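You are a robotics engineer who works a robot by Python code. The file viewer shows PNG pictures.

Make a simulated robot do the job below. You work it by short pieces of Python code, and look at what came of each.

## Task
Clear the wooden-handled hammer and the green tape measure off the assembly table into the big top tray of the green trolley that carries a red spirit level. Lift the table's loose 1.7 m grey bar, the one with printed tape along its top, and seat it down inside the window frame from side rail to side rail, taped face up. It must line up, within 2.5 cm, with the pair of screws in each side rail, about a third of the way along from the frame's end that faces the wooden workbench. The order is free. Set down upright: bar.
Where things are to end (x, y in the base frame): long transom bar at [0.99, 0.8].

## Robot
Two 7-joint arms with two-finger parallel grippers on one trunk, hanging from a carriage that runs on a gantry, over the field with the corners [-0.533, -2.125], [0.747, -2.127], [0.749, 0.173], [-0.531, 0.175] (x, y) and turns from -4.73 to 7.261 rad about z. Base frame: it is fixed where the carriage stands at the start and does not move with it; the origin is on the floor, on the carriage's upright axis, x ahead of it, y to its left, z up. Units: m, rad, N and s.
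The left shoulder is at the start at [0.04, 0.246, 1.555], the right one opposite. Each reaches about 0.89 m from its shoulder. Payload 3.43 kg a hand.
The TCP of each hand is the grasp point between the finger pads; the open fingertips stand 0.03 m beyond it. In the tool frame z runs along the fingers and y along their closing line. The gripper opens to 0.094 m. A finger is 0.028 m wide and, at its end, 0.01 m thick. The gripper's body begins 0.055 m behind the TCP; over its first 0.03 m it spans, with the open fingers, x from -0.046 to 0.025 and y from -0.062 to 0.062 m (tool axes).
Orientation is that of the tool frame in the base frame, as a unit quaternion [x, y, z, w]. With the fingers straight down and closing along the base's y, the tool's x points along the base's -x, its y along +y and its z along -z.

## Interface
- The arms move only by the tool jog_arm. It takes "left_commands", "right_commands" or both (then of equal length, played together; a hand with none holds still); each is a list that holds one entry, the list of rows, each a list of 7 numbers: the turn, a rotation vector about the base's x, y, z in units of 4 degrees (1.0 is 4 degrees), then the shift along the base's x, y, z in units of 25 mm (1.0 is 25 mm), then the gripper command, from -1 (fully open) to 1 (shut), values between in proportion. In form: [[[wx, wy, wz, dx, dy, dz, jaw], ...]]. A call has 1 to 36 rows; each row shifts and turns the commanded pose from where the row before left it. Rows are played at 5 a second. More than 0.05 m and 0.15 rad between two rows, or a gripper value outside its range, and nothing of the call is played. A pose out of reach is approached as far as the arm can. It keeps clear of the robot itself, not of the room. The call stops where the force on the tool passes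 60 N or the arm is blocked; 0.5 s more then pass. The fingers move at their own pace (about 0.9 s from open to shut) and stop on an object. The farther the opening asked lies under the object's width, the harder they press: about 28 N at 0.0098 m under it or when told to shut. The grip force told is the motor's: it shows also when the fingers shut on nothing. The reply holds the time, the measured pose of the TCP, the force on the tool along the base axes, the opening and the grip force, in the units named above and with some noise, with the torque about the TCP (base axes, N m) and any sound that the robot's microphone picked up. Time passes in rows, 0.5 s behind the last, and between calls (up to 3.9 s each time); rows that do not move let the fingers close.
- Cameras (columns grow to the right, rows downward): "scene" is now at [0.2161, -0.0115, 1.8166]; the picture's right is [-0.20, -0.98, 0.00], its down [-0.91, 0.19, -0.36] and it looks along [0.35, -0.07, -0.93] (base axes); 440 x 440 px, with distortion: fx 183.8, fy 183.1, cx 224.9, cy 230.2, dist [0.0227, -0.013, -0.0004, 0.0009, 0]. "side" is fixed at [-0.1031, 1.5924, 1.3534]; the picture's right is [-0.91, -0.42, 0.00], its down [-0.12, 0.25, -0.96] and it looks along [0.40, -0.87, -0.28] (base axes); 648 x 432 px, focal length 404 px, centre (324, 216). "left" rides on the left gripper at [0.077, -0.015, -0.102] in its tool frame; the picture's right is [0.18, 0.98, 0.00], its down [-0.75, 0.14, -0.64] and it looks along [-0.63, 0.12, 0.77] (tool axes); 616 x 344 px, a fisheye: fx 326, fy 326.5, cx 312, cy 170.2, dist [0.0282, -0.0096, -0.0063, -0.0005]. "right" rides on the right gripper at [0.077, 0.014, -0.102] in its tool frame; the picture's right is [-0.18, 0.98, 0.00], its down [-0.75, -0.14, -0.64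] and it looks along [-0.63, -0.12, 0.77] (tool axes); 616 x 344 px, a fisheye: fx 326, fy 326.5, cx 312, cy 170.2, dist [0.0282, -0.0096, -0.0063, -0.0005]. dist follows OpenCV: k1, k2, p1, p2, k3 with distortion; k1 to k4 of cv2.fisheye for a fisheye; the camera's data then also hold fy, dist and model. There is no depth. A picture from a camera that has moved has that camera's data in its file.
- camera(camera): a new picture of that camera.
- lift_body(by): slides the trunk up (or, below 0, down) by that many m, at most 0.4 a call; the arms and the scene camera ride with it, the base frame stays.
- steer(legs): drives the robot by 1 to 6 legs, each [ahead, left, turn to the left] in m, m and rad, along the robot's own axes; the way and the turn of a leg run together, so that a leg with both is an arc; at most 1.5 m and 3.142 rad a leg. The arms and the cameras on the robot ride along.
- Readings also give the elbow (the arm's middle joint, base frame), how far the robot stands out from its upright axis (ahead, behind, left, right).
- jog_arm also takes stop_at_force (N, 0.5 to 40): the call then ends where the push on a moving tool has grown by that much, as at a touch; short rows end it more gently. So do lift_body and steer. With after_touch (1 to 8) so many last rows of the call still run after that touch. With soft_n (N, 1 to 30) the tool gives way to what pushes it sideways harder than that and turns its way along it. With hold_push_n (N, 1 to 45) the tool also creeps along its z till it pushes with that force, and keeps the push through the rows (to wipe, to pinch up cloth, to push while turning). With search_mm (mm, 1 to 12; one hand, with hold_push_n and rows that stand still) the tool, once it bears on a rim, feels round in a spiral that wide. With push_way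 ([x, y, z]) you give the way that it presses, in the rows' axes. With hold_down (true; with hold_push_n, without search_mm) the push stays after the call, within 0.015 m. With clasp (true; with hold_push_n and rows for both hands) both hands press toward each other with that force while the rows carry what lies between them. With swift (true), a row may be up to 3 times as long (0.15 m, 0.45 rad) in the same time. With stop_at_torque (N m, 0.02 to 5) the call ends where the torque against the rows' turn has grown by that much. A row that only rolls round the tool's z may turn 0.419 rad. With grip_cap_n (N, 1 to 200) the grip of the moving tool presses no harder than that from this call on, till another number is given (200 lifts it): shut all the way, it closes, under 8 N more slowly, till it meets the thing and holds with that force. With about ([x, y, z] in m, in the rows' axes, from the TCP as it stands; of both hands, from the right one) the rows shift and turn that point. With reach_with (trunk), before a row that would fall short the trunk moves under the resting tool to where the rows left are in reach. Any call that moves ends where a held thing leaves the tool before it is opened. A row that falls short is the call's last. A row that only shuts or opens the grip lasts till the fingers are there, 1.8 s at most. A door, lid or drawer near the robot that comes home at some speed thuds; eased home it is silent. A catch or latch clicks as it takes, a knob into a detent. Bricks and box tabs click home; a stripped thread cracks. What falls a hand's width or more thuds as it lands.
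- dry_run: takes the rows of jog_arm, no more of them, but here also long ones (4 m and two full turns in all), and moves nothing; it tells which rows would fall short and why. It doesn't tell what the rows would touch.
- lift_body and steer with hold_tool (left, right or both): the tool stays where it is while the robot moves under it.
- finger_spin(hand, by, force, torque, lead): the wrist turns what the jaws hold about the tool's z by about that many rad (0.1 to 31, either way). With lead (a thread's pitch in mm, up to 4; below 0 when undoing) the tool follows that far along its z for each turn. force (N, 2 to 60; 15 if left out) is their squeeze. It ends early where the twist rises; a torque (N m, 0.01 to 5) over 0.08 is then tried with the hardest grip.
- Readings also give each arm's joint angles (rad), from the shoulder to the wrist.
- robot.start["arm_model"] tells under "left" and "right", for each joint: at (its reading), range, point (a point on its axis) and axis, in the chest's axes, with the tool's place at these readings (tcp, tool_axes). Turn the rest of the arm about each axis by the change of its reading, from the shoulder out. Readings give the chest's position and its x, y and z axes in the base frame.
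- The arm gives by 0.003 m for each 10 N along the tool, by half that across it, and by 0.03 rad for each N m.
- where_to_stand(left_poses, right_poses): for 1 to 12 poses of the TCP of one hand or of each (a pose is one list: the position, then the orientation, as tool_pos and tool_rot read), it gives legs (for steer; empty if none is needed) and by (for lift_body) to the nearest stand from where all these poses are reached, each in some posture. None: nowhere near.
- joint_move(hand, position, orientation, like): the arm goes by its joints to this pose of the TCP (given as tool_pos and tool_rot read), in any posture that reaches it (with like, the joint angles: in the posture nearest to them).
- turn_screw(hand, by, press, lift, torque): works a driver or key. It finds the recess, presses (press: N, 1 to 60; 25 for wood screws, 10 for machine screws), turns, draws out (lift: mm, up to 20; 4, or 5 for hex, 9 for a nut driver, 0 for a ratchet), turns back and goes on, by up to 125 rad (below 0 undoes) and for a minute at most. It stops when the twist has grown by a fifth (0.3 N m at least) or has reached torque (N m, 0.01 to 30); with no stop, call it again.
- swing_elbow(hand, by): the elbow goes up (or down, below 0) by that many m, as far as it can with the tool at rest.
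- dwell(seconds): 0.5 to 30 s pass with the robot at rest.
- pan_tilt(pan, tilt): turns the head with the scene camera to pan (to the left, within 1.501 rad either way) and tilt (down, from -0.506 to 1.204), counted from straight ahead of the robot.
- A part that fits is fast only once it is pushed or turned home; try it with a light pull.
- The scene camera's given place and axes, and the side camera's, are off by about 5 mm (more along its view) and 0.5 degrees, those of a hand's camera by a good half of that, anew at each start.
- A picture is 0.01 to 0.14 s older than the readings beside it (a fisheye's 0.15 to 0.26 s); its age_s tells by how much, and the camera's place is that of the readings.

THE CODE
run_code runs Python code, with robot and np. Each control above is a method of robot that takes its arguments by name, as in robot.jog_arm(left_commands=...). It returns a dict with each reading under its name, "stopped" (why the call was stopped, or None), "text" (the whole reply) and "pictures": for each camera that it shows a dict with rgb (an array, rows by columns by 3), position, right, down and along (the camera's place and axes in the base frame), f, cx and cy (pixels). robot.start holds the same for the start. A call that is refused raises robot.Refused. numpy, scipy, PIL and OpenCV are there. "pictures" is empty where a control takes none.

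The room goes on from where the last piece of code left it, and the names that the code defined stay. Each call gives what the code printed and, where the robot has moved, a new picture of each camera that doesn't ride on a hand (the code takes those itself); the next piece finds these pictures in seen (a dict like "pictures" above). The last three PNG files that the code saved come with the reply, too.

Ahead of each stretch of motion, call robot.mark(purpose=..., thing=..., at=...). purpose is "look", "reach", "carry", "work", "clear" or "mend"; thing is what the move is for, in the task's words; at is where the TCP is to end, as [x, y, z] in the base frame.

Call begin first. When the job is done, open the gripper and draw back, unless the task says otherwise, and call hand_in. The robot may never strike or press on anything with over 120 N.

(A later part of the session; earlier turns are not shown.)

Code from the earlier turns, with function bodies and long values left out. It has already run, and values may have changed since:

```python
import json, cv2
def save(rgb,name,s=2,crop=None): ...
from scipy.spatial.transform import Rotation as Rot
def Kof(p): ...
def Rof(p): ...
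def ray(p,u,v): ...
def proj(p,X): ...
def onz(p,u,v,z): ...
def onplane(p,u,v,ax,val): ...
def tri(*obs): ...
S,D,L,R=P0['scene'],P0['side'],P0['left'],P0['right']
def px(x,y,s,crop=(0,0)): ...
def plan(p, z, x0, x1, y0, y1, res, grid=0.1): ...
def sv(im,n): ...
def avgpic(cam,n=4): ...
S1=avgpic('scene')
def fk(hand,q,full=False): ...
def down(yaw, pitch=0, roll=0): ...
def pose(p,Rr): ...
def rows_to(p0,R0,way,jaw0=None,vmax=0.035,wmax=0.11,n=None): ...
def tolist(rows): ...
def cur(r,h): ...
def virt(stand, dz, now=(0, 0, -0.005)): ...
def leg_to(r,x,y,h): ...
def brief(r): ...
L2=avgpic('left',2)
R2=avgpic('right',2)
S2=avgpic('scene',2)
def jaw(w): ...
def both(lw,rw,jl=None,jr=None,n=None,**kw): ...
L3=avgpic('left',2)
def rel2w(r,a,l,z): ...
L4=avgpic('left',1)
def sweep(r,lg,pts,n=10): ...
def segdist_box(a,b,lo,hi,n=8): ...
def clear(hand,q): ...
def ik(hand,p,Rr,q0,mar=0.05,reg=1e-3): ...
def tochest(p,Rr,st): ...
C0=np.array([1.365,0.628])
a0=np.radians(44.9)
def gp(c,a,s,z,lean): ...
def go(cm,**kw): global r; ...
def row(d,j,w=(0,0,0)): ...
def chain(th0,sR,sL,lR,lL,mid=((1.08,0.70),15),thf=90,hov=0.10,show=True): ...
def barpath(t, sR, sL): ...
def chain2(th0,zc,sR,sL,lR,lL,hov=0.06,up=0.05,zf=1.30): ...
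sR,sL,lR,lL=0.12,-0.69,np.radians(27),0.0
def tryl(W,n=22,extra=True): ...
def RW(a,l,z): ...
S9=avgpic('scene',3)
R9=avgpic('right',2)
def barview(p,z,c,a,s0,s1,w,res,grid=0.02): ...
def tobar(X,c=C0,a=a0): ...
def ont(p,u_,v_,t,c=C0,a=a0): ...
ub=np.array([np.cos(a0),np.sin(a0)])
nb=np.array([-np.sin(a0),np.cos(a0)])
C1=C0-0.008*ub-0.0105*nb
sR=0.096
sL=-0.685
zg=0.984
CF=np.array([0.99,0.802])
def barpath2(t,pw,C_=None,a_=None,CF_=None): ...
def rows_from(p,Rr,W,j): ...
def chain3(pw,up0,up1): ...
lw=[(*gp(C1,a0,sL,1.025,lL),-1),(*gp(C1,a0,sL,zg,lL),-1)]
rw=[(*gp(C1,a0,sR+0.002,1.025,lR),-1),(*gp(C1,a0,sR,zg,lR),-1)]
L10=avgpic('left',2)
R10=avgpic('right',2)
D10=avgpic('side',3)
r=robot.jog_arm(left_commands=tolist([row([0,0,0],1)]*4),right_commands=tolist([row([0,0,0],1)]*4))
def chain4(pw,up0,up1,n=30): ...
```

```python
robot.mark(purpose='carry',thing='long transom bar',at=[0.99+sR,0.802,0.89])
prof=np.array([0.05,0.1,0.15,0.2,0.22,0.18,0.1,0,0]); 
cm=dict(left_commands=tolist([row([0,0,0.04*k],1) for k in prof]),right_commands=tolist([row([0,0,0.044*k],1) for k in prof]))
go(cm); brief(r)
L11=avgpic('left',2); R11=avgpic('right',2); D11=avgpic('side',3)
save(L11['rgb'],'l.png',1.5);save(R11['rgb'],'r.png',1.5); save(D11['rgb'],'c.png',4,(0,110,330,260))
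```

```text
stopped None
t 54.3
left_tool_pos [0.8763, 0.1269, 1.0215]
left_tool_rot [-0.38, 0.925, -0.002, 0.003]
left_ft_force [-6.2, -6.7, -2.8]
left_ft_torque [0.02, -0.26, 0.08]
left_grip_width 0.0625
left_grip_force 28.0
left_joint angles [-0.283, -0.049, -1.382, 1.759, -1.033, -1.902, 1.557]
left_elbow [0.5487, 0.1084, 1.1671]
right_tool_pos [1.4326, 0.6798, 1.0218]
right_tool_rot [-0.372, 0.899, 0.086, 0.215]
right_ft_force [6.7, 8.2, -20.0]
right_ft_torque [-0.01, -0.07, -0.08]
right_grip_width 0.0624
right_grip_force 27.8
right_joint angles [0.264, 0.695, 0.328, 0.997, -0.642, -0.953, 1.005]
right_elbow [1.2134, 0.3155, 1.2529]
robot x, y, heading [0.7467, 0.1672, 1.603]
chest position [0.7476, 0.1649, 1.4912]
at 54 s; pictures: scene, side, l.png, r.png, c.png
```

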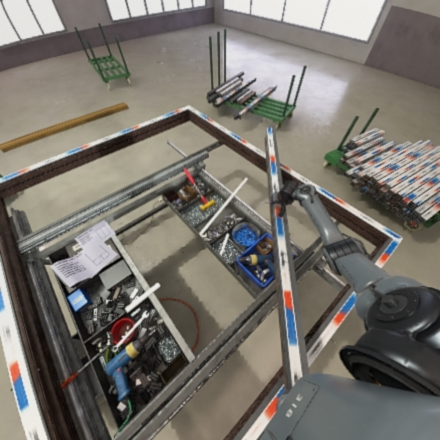

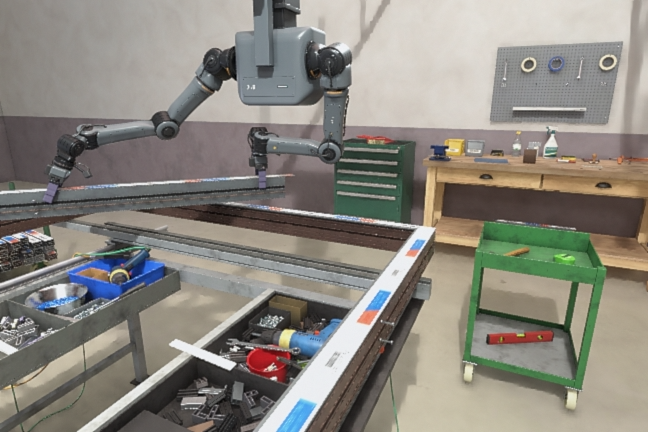

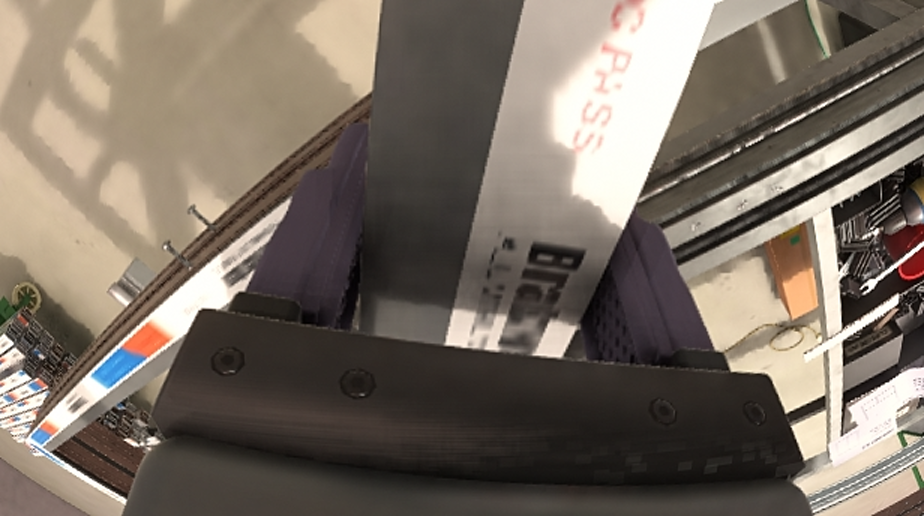

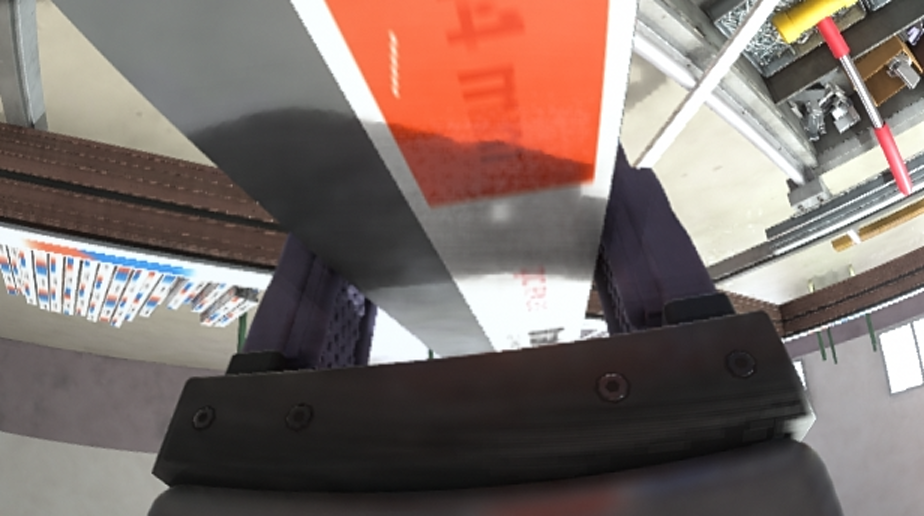

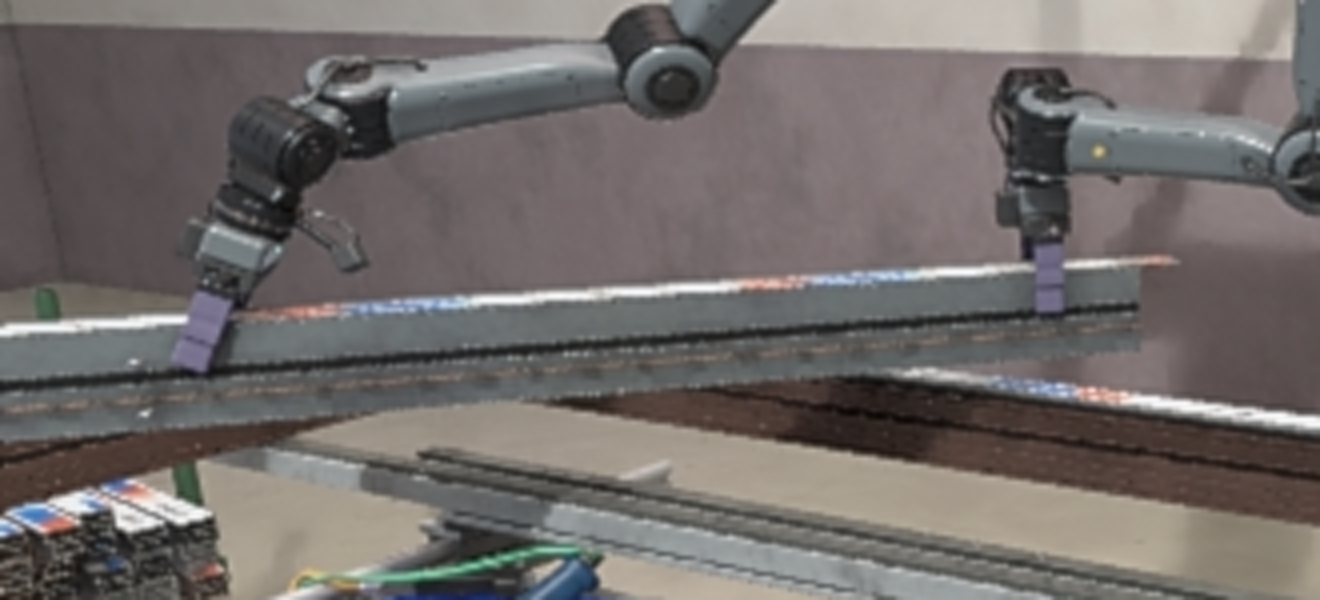

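```python
pl,Rl=cur(r,'left'); pr,Rr_=cur(r,'right')
d_=pr-pl; ac=np.arctan2(d_[1],d_[0]); Lh=np.linalg.norm(d_[:2]); print(np.degrees(ac),Lh)
n=36; uu=np.linspace(0,1,n+1)
from scipy.interpolate import PchipInterpolator
vel=np.interp((uu[1:]+uu[:-1])/2,[0,0.15,0.45,0.65,0.82,1],[0.05,0.8,0.85,1.15,1.15,0.05]); tt=np.r_[0,np.cumsum(vel)]/vel.sum()
prF=np.array([0.305+Lh,0.802]); WL=[];WR=[]
for k,t in enumerate(tt[1:]):
    a=ac*(1-t); e=np.array([np.cos(a),np.sin(a)]); dz=0.02*np.clip((t-0.5)/0.5,0,1); ease=0.003*min(1,(k+1)/3)
    p2=pr[:2]+(prF-pr[:2])*t; Rz=Rot.from_euler('z',a-ac)
    WR.append((np.r_[p2+e*ease/2,pr[2]+dz],Rz*Rr_)); WL.append((np.r_[p2-e*(Lh+ease/2),pl[2]+dz],Rz*Rl))
cm=dict(left_commands=tolist(rows_from(pl,Rl,WL,1)),right_commands=tolist(rows_from(pr,Rr_,WR,1)))
print([np.linalg.norm(np.array(v[0])[:,3:6],axis=1).max()*0.025 for v in cm.values()])
robot.mark(purpose='carry',thing='long transom bar',at=[float(prF[0]),0.802,0.89])
go(cm); brief(r)
L12=avgpic('left',2); R12=avgpic('right',2); D12=avgpic('side',4); S12=avgpic('scene',4)
save(D12['rgb'],'a.png',6,(230,180,430,370)); save(S12['rgb'],'b.png',3); sv(np.vstack([L12['rgb'],R12['rgb']]),'c.png')
```

```text
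44.8243733860228 0.7843265263906354
[np.float64(0.03450923625579876), np.float64(0.0143363645626984)]
stopped None
t 62.9
left_tool_pos [0.3084, 0.8021, 1.0424]
left_tool_rot [0.001, 1.0, -0.004, 0.001]
left_ft_force [2.4, -0.5, -2.7]
left_ft_torque [-0.31, -0.09, -0.11]
left_grip_width 0.0625
left_grip_force 28.6
left_joint angles [0.869, 0.237, 0.166, 0.572, -0.22, -1.468, -1.677]
left_elbow [0.4062, 0.4643, 1.303]
right_tool_pos [1.0911, 0.8015, 1.0459]
right_tool_rot [-0.001, 0.972, -0.001, 0.234]
right_ft_force [-3.2, 0.8, -21.7]
right_ft_torque [0.06, -0.22, -0.24]
right_grip_width 0.0624
right_grip_force 28.6
right_joint angles [0.689, 0.269, -0.431, 0.951, 0.073, -1.639, 1.696]
right_elbow [1.0595, 0.449, 1.2545]
robot x, y, heading [0.7467, 0.1672, 1.603]
chest position [0.7466, 0.1638, 1.4899]
at 63 s; pictures: scene, side, a.png, b.png, c.png
```

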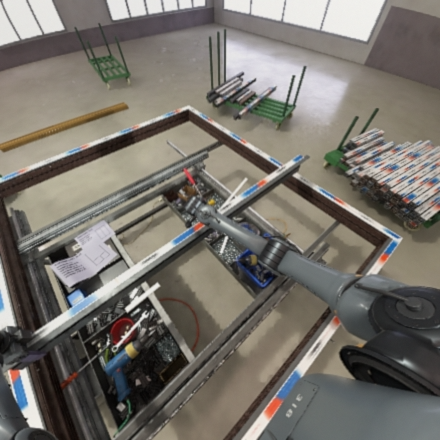

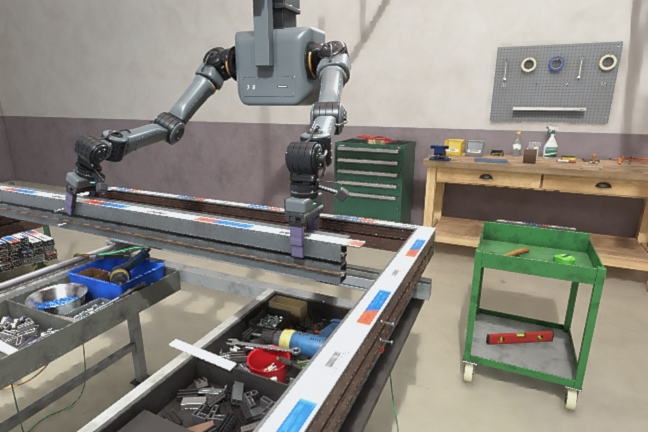

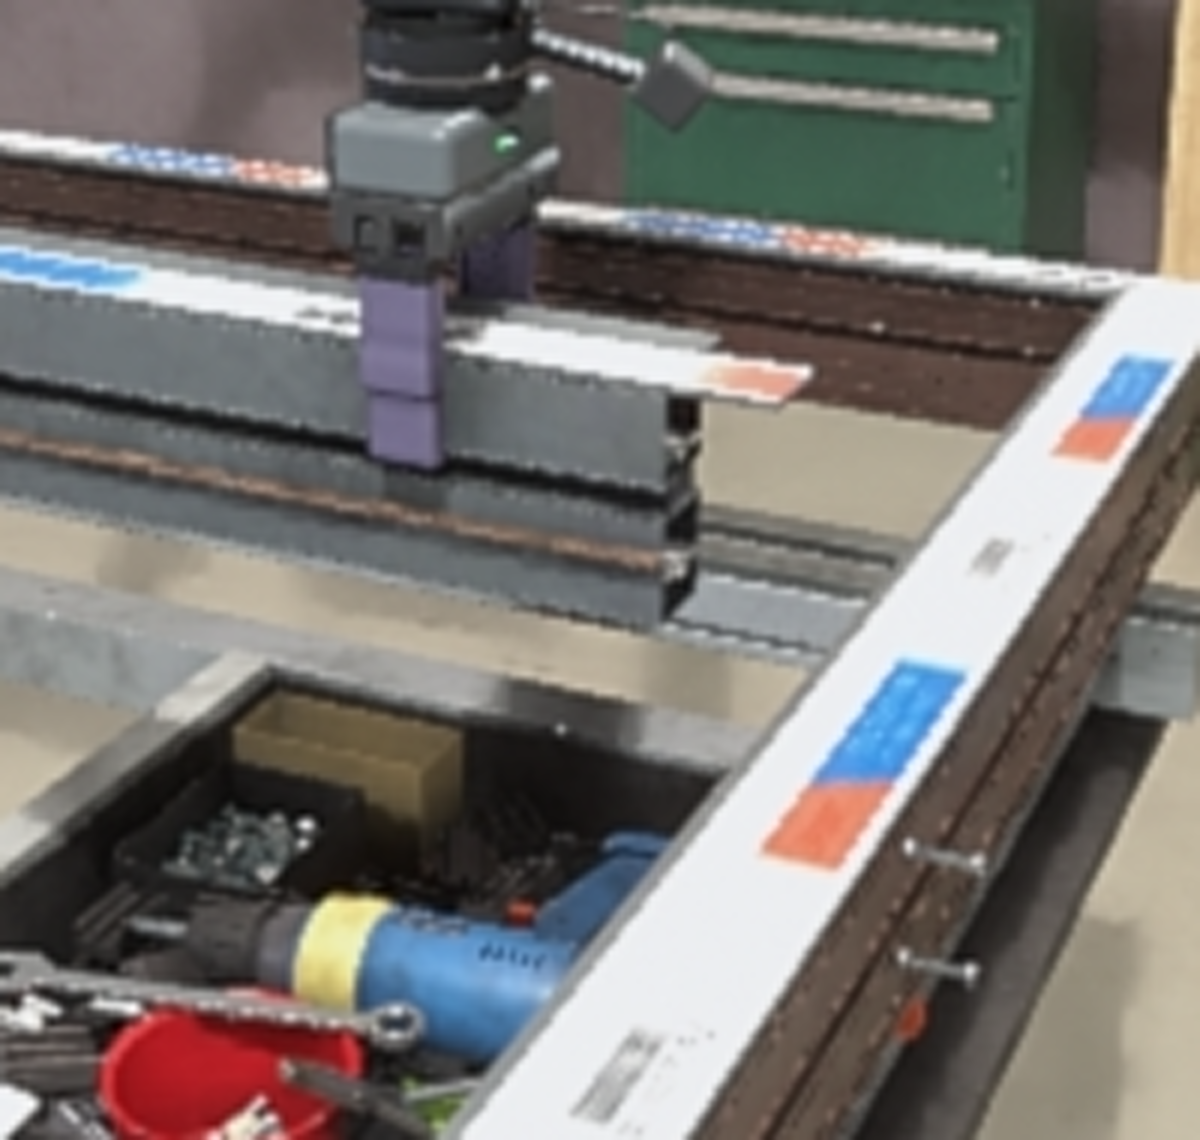

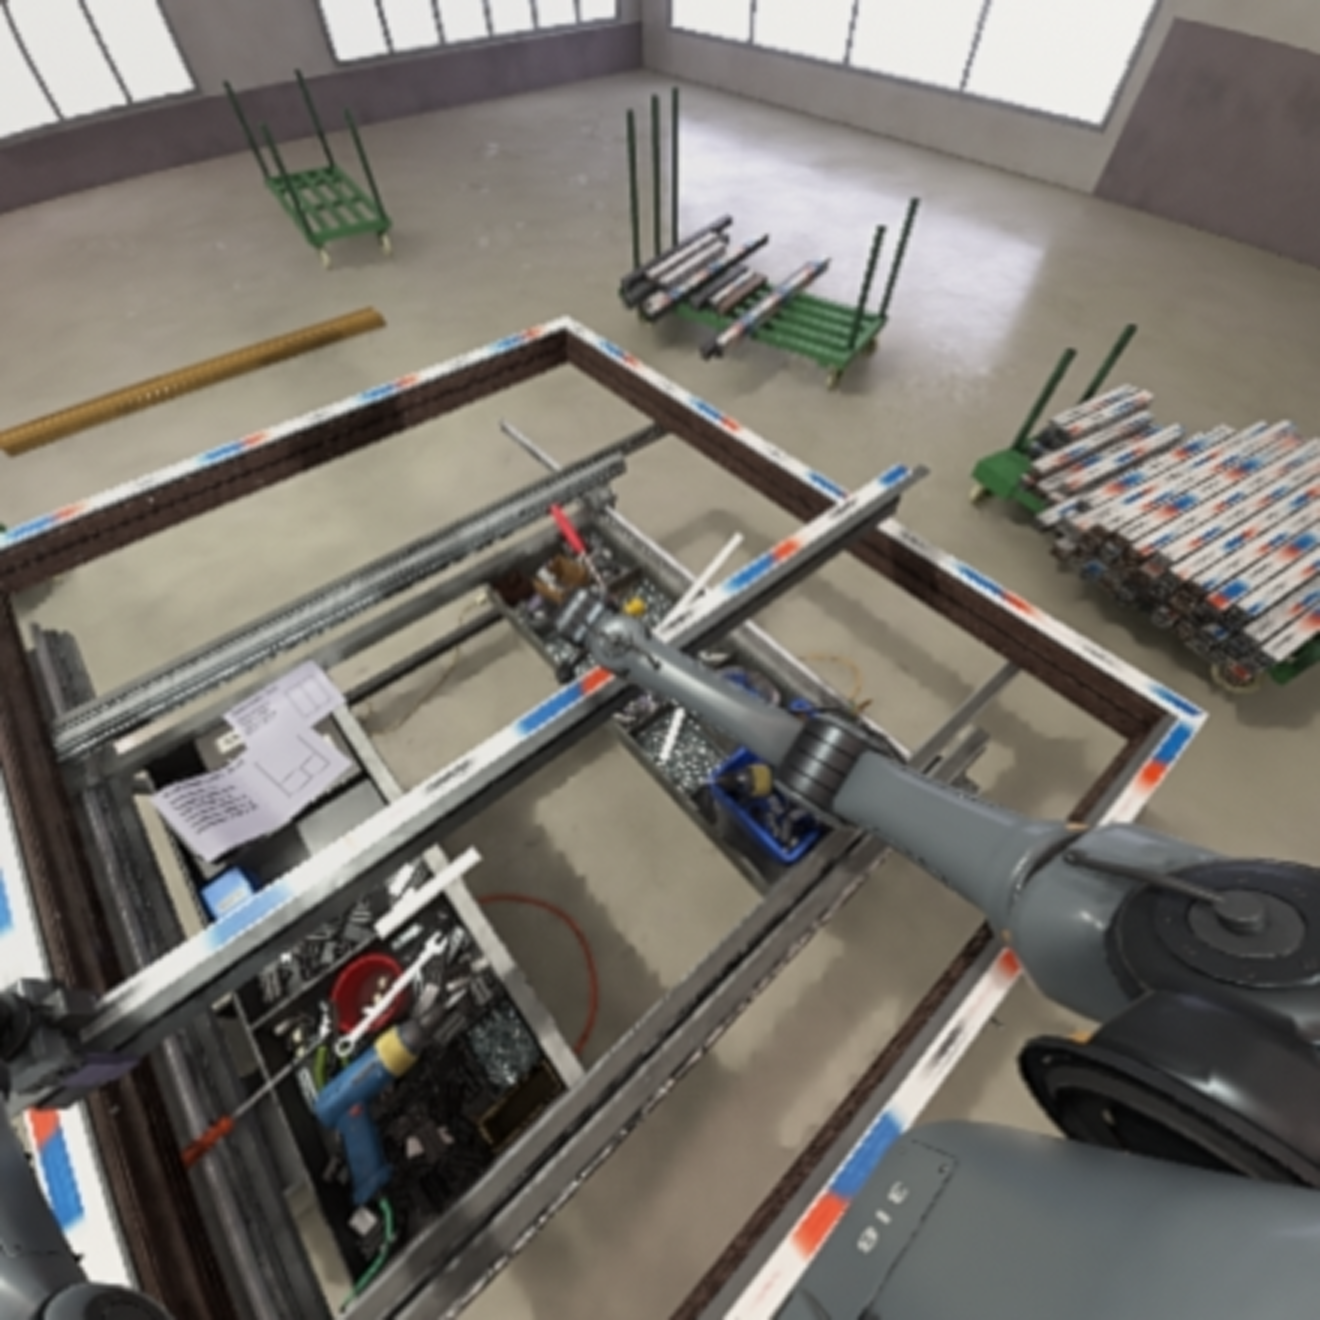

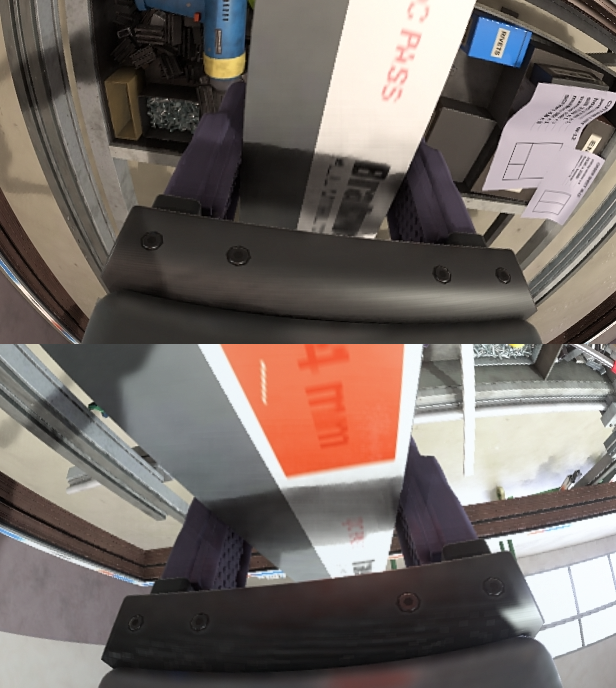

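```python
cr=(230,180)
print('body end top/bottom on y=0.833',onplane(D12,*px(668,392,6,cr),1,0.833),onplane(D12,*px(663,622,6,cr),1,0.833))
print('lip corner',onplane(D12,*px(783,404,6,cr),1,0.833))
print('finger corners',onplane(D12,*px(370,460,6,cr),1,0.843),onplane(D12,*px(425,468,6,cr),1,0.843))
zt=onplane(D12,*px(668,392,6,cr),1,0.833)[2]
print('on top plane',onz(D12,*px(812,368,6,cr),zt),onz(D12,*px(720,337,6,cr),zt))
sv(np.vstack([plan(S12,1.058,1.55,2.0,0.68,0.92,0.0005,0.05),plan(S12,0.901,1.55,2.0,0.5,0.74,0.0005,0.05)]),'a.png')
save(S12['rgb'],'b.png',14,(260,140,330,200))
sv(np.hstack([plan(D12,1.056,0.08,0.32,0.7,0.95,0.0004,0.02),plan(D12,0.901,0.08,0.32,0.7,0.95,0.0004,0.02)]),'c.png')
```

```text
body end top/bottom on y=0.833 [0.2076 0.833  1.053 ] [0.2084 0.833  0.9625]
lip corner [0.1639 0.833  1.0552]
finger corners [0.3254 0.843  1.0108] [0.3017 0.843  1.0115]
on top plane [0.1691 0.7869 1.053 ] [0.2129 0.7681 1.053 ]
at 63 s; pictures: a.png, b.png, c.png
```

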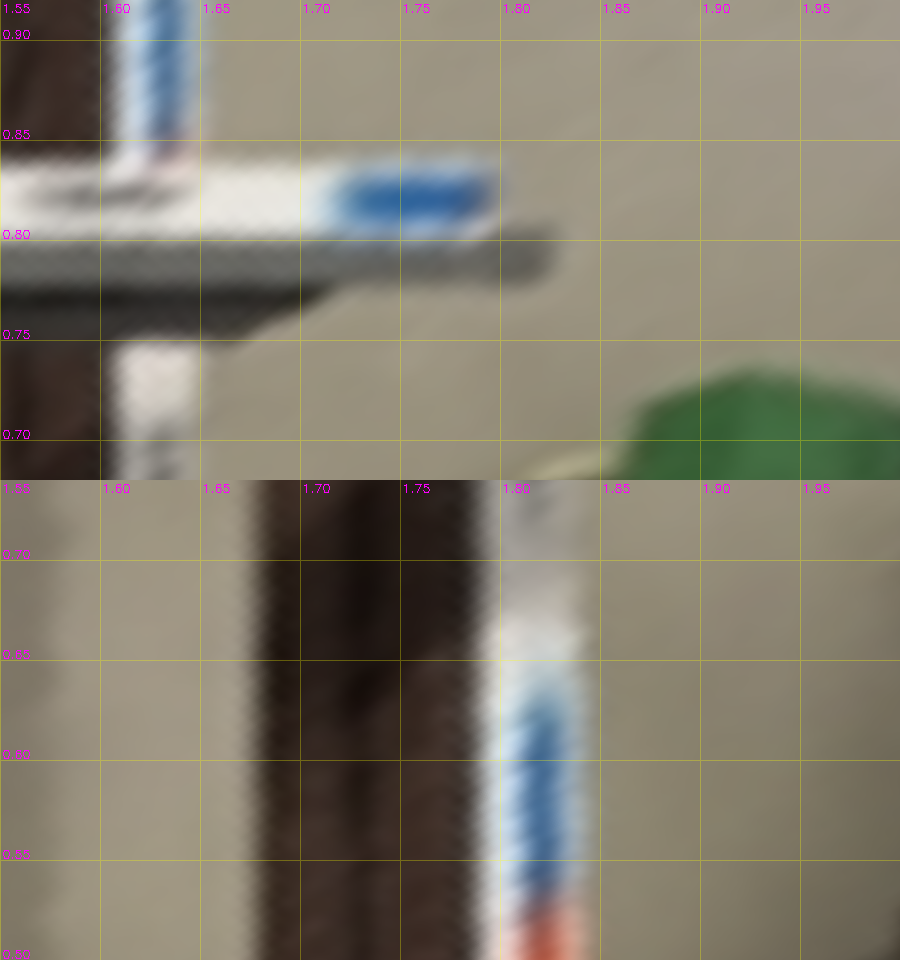

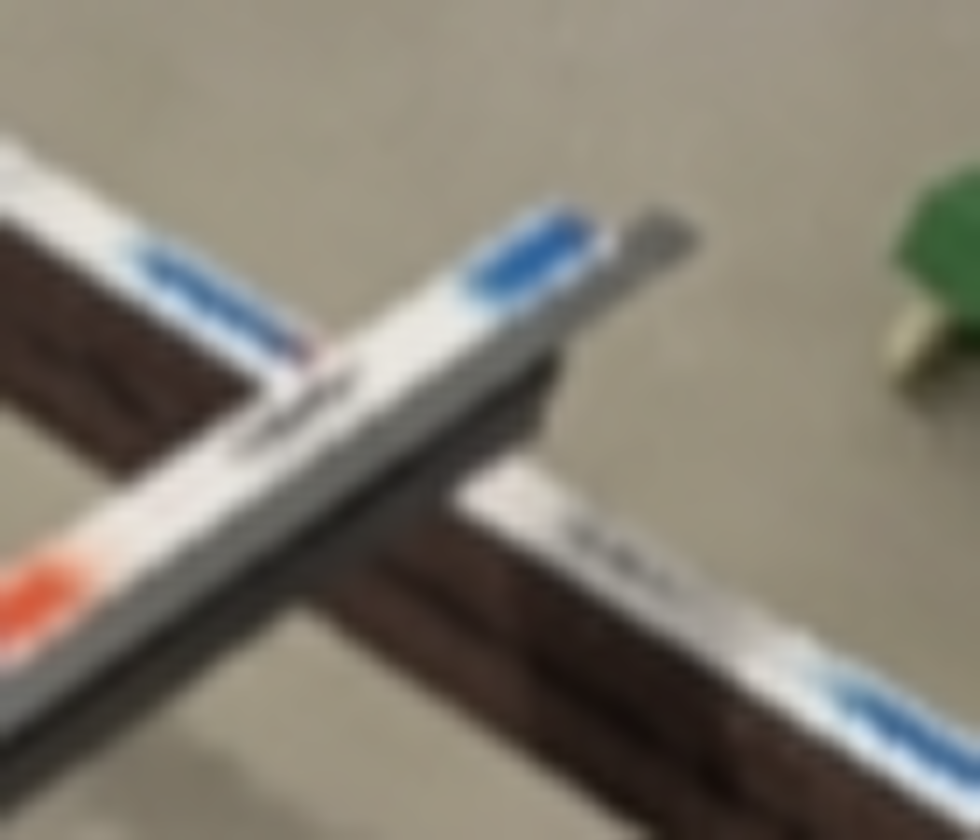

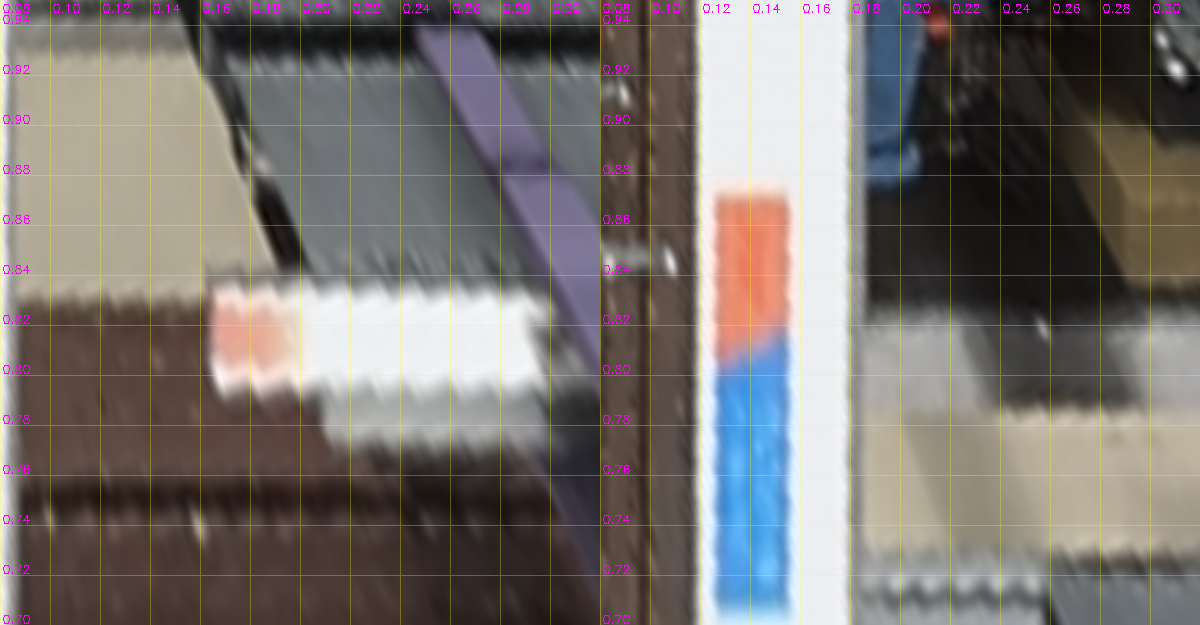

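```python
cr=(260,140)
print('far body bottom corner',onz(S12,*px(540,432,14,cr),0.9647))
print('tape end',onz(S12,*px(600,218,14,cr),1.0597),'flange end',onz(S12,*px(685,222,14,cr),1.0597))
print('rail inner edge',onz(S12,*px(455,497,14,cr),0.901),onz(S12,*px(250,385,14,cr),0.901),'outer',onz(S12,*px(505,455,14,cr),0.901))
def prof_x(p,z,y0,y1,x0,x1,step=0.002):
    xs=np.arange(x0,x1,step); out=[]
    for y in np.linspace(y0,y1,15):
        uv=proj(p,np.stack([xs,np.full_like(xs,y),np.full_like(xs,z)],1)).astype(np.float32)
        out.append(cv2.remap(p['rgb'].astype(np.float32),uv[None,:,0],uv[None,:,1],cv2.INTER_LINEAR)[0].mean(1))
    return xs,np.mean(out,0)
xs,v=prof_x(S12,0.901,0.66,0.74,1.77,1.87,0.004); print(np.c_[xs,v.round()].T)
xs,v=prof_x(S12,0.9647,0.803,0.815,1.75,1.83,0.004); print(np.c_[xs,v.round()].T)
sv(np.vstack([plan(S12,0.9647,1.55,2.0,0.68,0.92,0.0005,0.05),plan(L3,0.901,0.08,0.53,0.6,0.9,0.0005,0.05),plan(L2,0.901,0.08,0.53,0.6,0.9,0.0005,0.05)]),'a.png')
```

```text
far body bottom corner [1.7842 0.7979 0.9647]
tape end [1.7992 0.8167 1.0597] flange end [1.8243 0.7907 1.0597]
rail inner edge [1.7937 0.8293 0.901 ] [1.783 0.95  0.901] outer [1.8366 0.8322 0.901 ]
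[[  1.77    1.774   1.778   1.782   1.786   1.79    1.794   1.798   1.802
    1.806   1.81    1.814   1.818   1.822   1.826   1.83    1.834   1.838
    1.842   1.846   1.85    1.854   1.858   1.862   1.866   1.87 ]
 [ 32.     33.     38.     50.     71.    100.    127.    149.    161.
  164.    162.    160.    160.    161.    163.    162.    159.    153.
  146.    141.    138.    137.    137.    137.    137.    137.   ]]
[[  1.75    1.754   1.758   1.762   1.766   1.77    1.774   1.778   1.782
    1.786   1.79    1.794   1.798   1.802   1.806   1.81    1.814   1.818
    1.822   1.826   1.83 ]
 [ 62.     62.     62.     62.     61.     62.     62.     61.     61.
   63.     67.     74.     84.     94.    103.    112.    119.    126.
  133.    138.    141.   ]]
at 63 s; pictures: a.png
```

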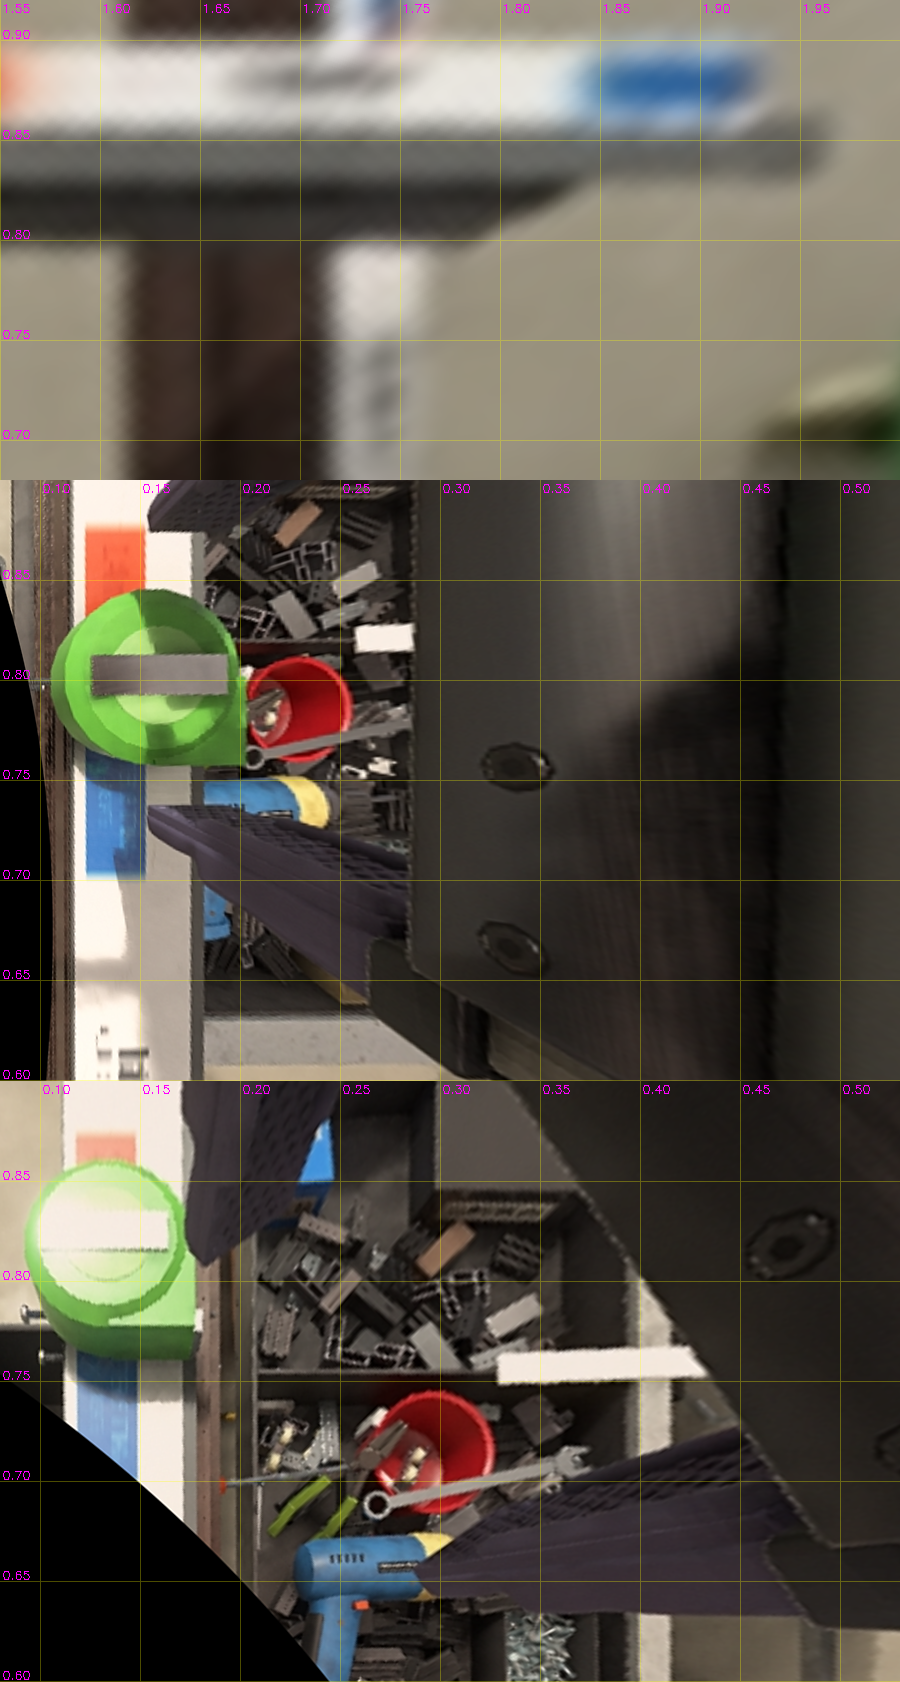

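```python
ims=[]
for nm,p,y0,y1 in (('L2',L2,0.70,0.78),('S',S,0.2,0.32),('S1',S1,0.2,0.32),('S2',S2,0.2,0.32),('S12',S12,0.48,0.6),('R2',R2,0.65,0.8),('L4',L4,0.8,0.95)):
    im=plan(p,0.901,0.10,0.30,y0,y1,0.0002,0.01); im=cv2.resize(im,(im.shape[1],170),interpolation=cv2.INTER_AREA)
    im=(255*(im/255.)**0.6).astype(np.uint8); cv2.putText(im,nm+' %.3f %.3f'%(p['position'][0],p['position'][2]),(700,100),0,0.7,(0,255,0),2); ims.append(im)
ax=np.zeros((20,ims[0].shape[1],3),np.uint8)
for g in np.arange(0.10,0.30,0.01): cv2.putText(ax,'%.2f'%g,(int((g-0.10)/0.0002),14),0,0.4,(255,255,255),1)
sv(np.vstack([ax]+ims+[ax]),'a.png')
save((255*(S2['rgb']/255.)**0.6).astype(np.uint8),'b.png',8,(160,300,260,440))
save((255*(L2['rgb']/255.)**0.6).astype(np.uint8),'c.png',6,(280,0,480,160))
```

```text
at 63 s; pictures: a.png, b.png, c.png
```

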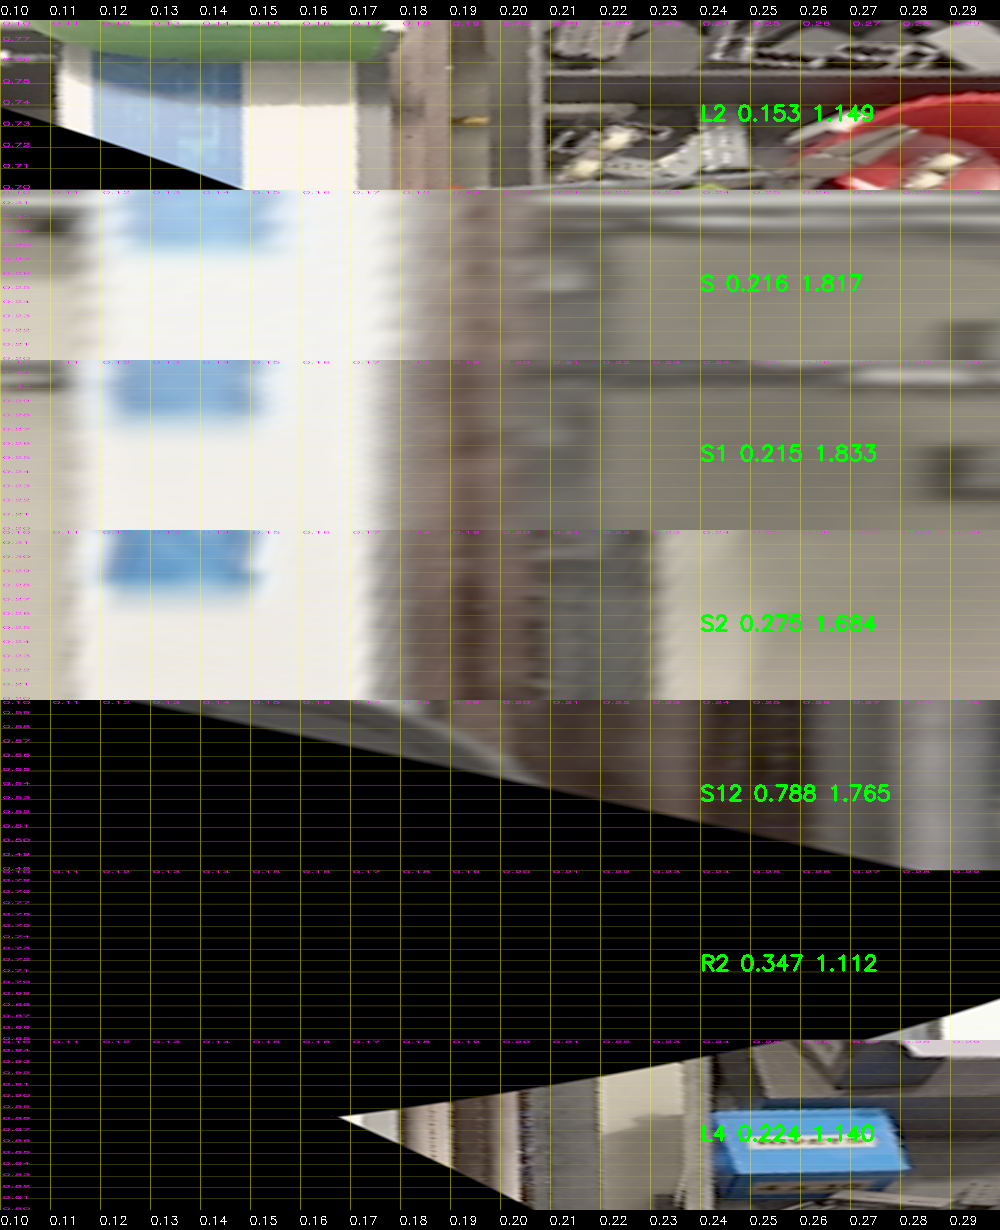

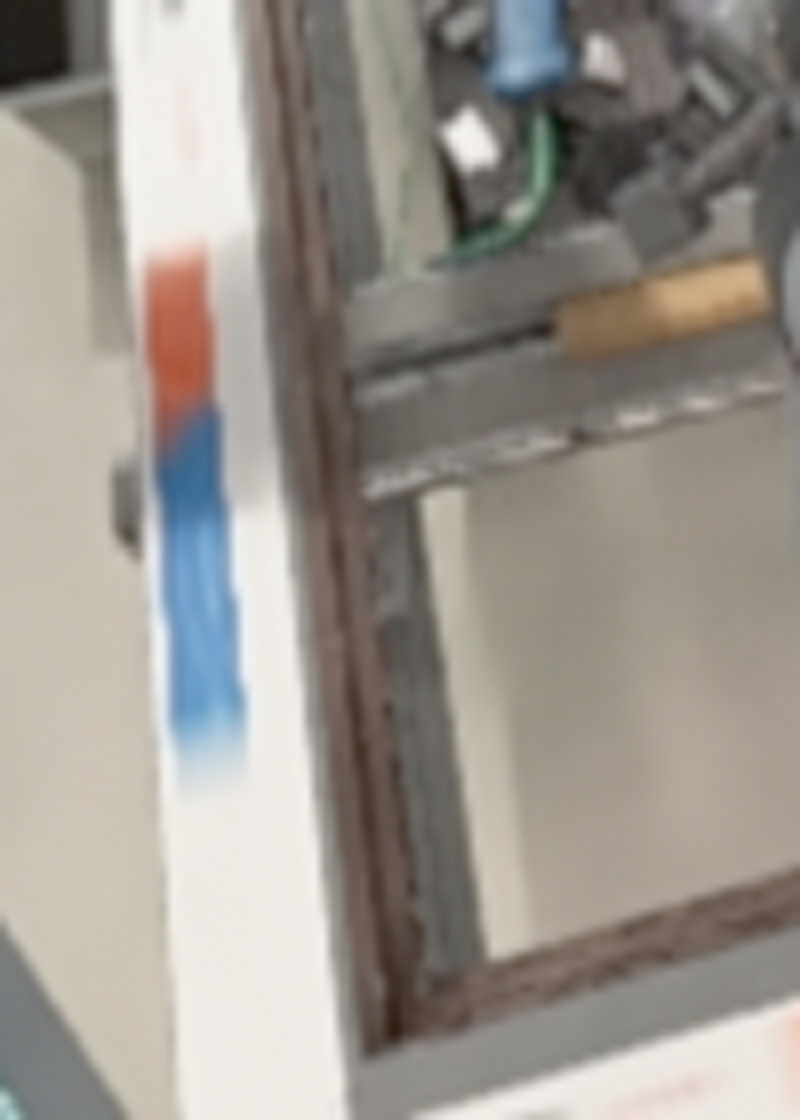

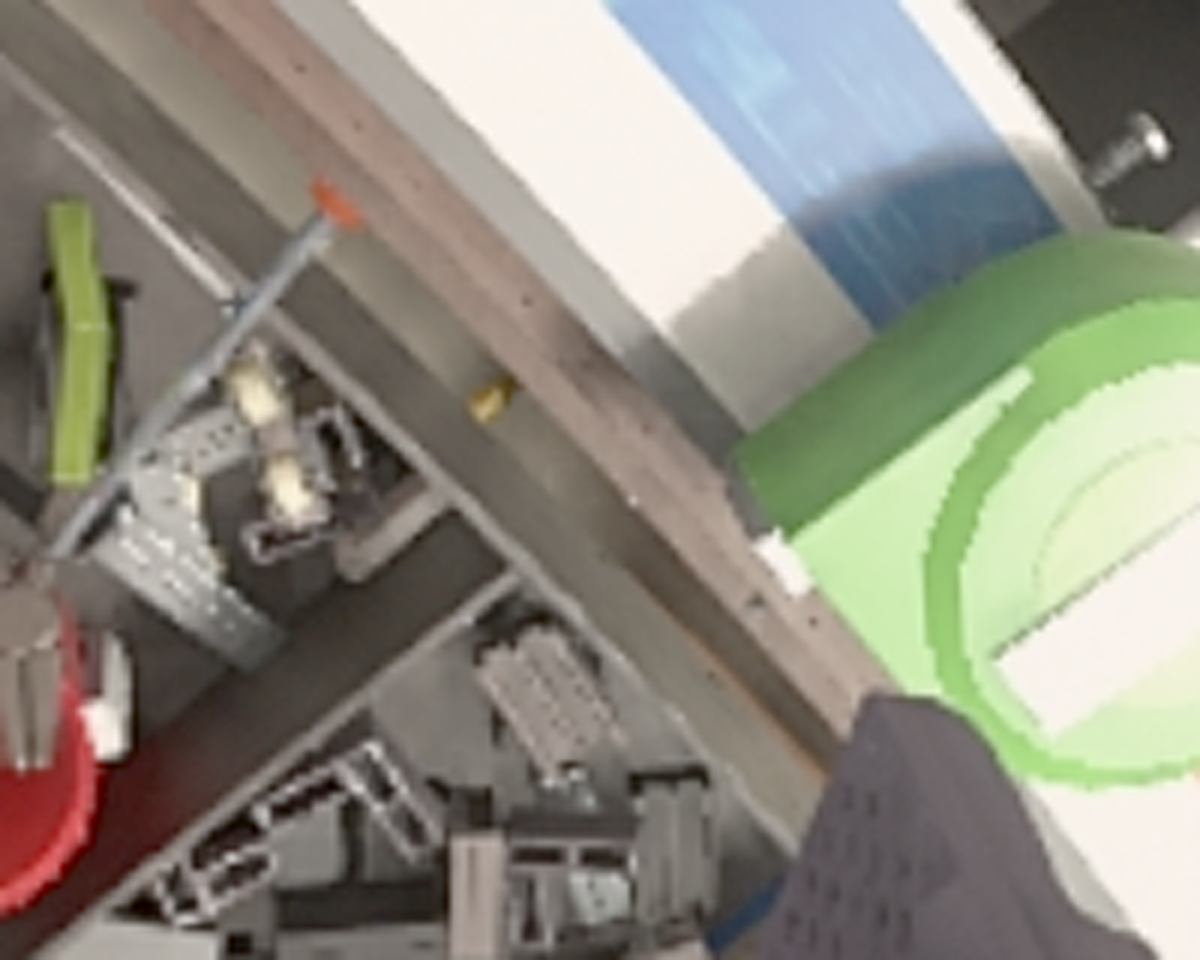

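```python
ims=[]
for nm,p,y0,y1 in (('R9',R9,0.55,0.7),('R10',R10,0.5,0.65),('R11',R11,0.5,0.65),('S12',S12,0.55,0.7),('S9',S9,1.2,1.4),('S',S,0.3,0.6),('S1',S1,0.3,0.6)):
    im=plan(p,0.901,1.57,1.87,y0,y1,0.00025,0.01); im=cv2.resize(im,(im.shape[1],150),interpolation=cv2.INTER_AREA)
    im=(255*(im/255.)**0.55).astype(np.uint8); cv2.putText(im,nm+' %.3f %.3f'%(p['position'][0],p['position'][2]),(10,100),0,0.7,(0,255,0),2); ims.append(im)
ax=np.zeros((20,ims[0].shape[1],3),np.uint8)
for g in np.arange(1.57,1.87,0.01): cv2.putText(ax,'%.2f'%g,(int((g-1.57)/0.00025),14),0,0.4,(255,255,255),1)
sv(np.vstack([ax]+ims+[ax]),'a.png')
save((255*(R9['rgb']/255.)**0.6).astype(np.uint8),'b.png',5,(0,30,320,220))
```

```text
at 63 s; pictures: a.png, b.png
```

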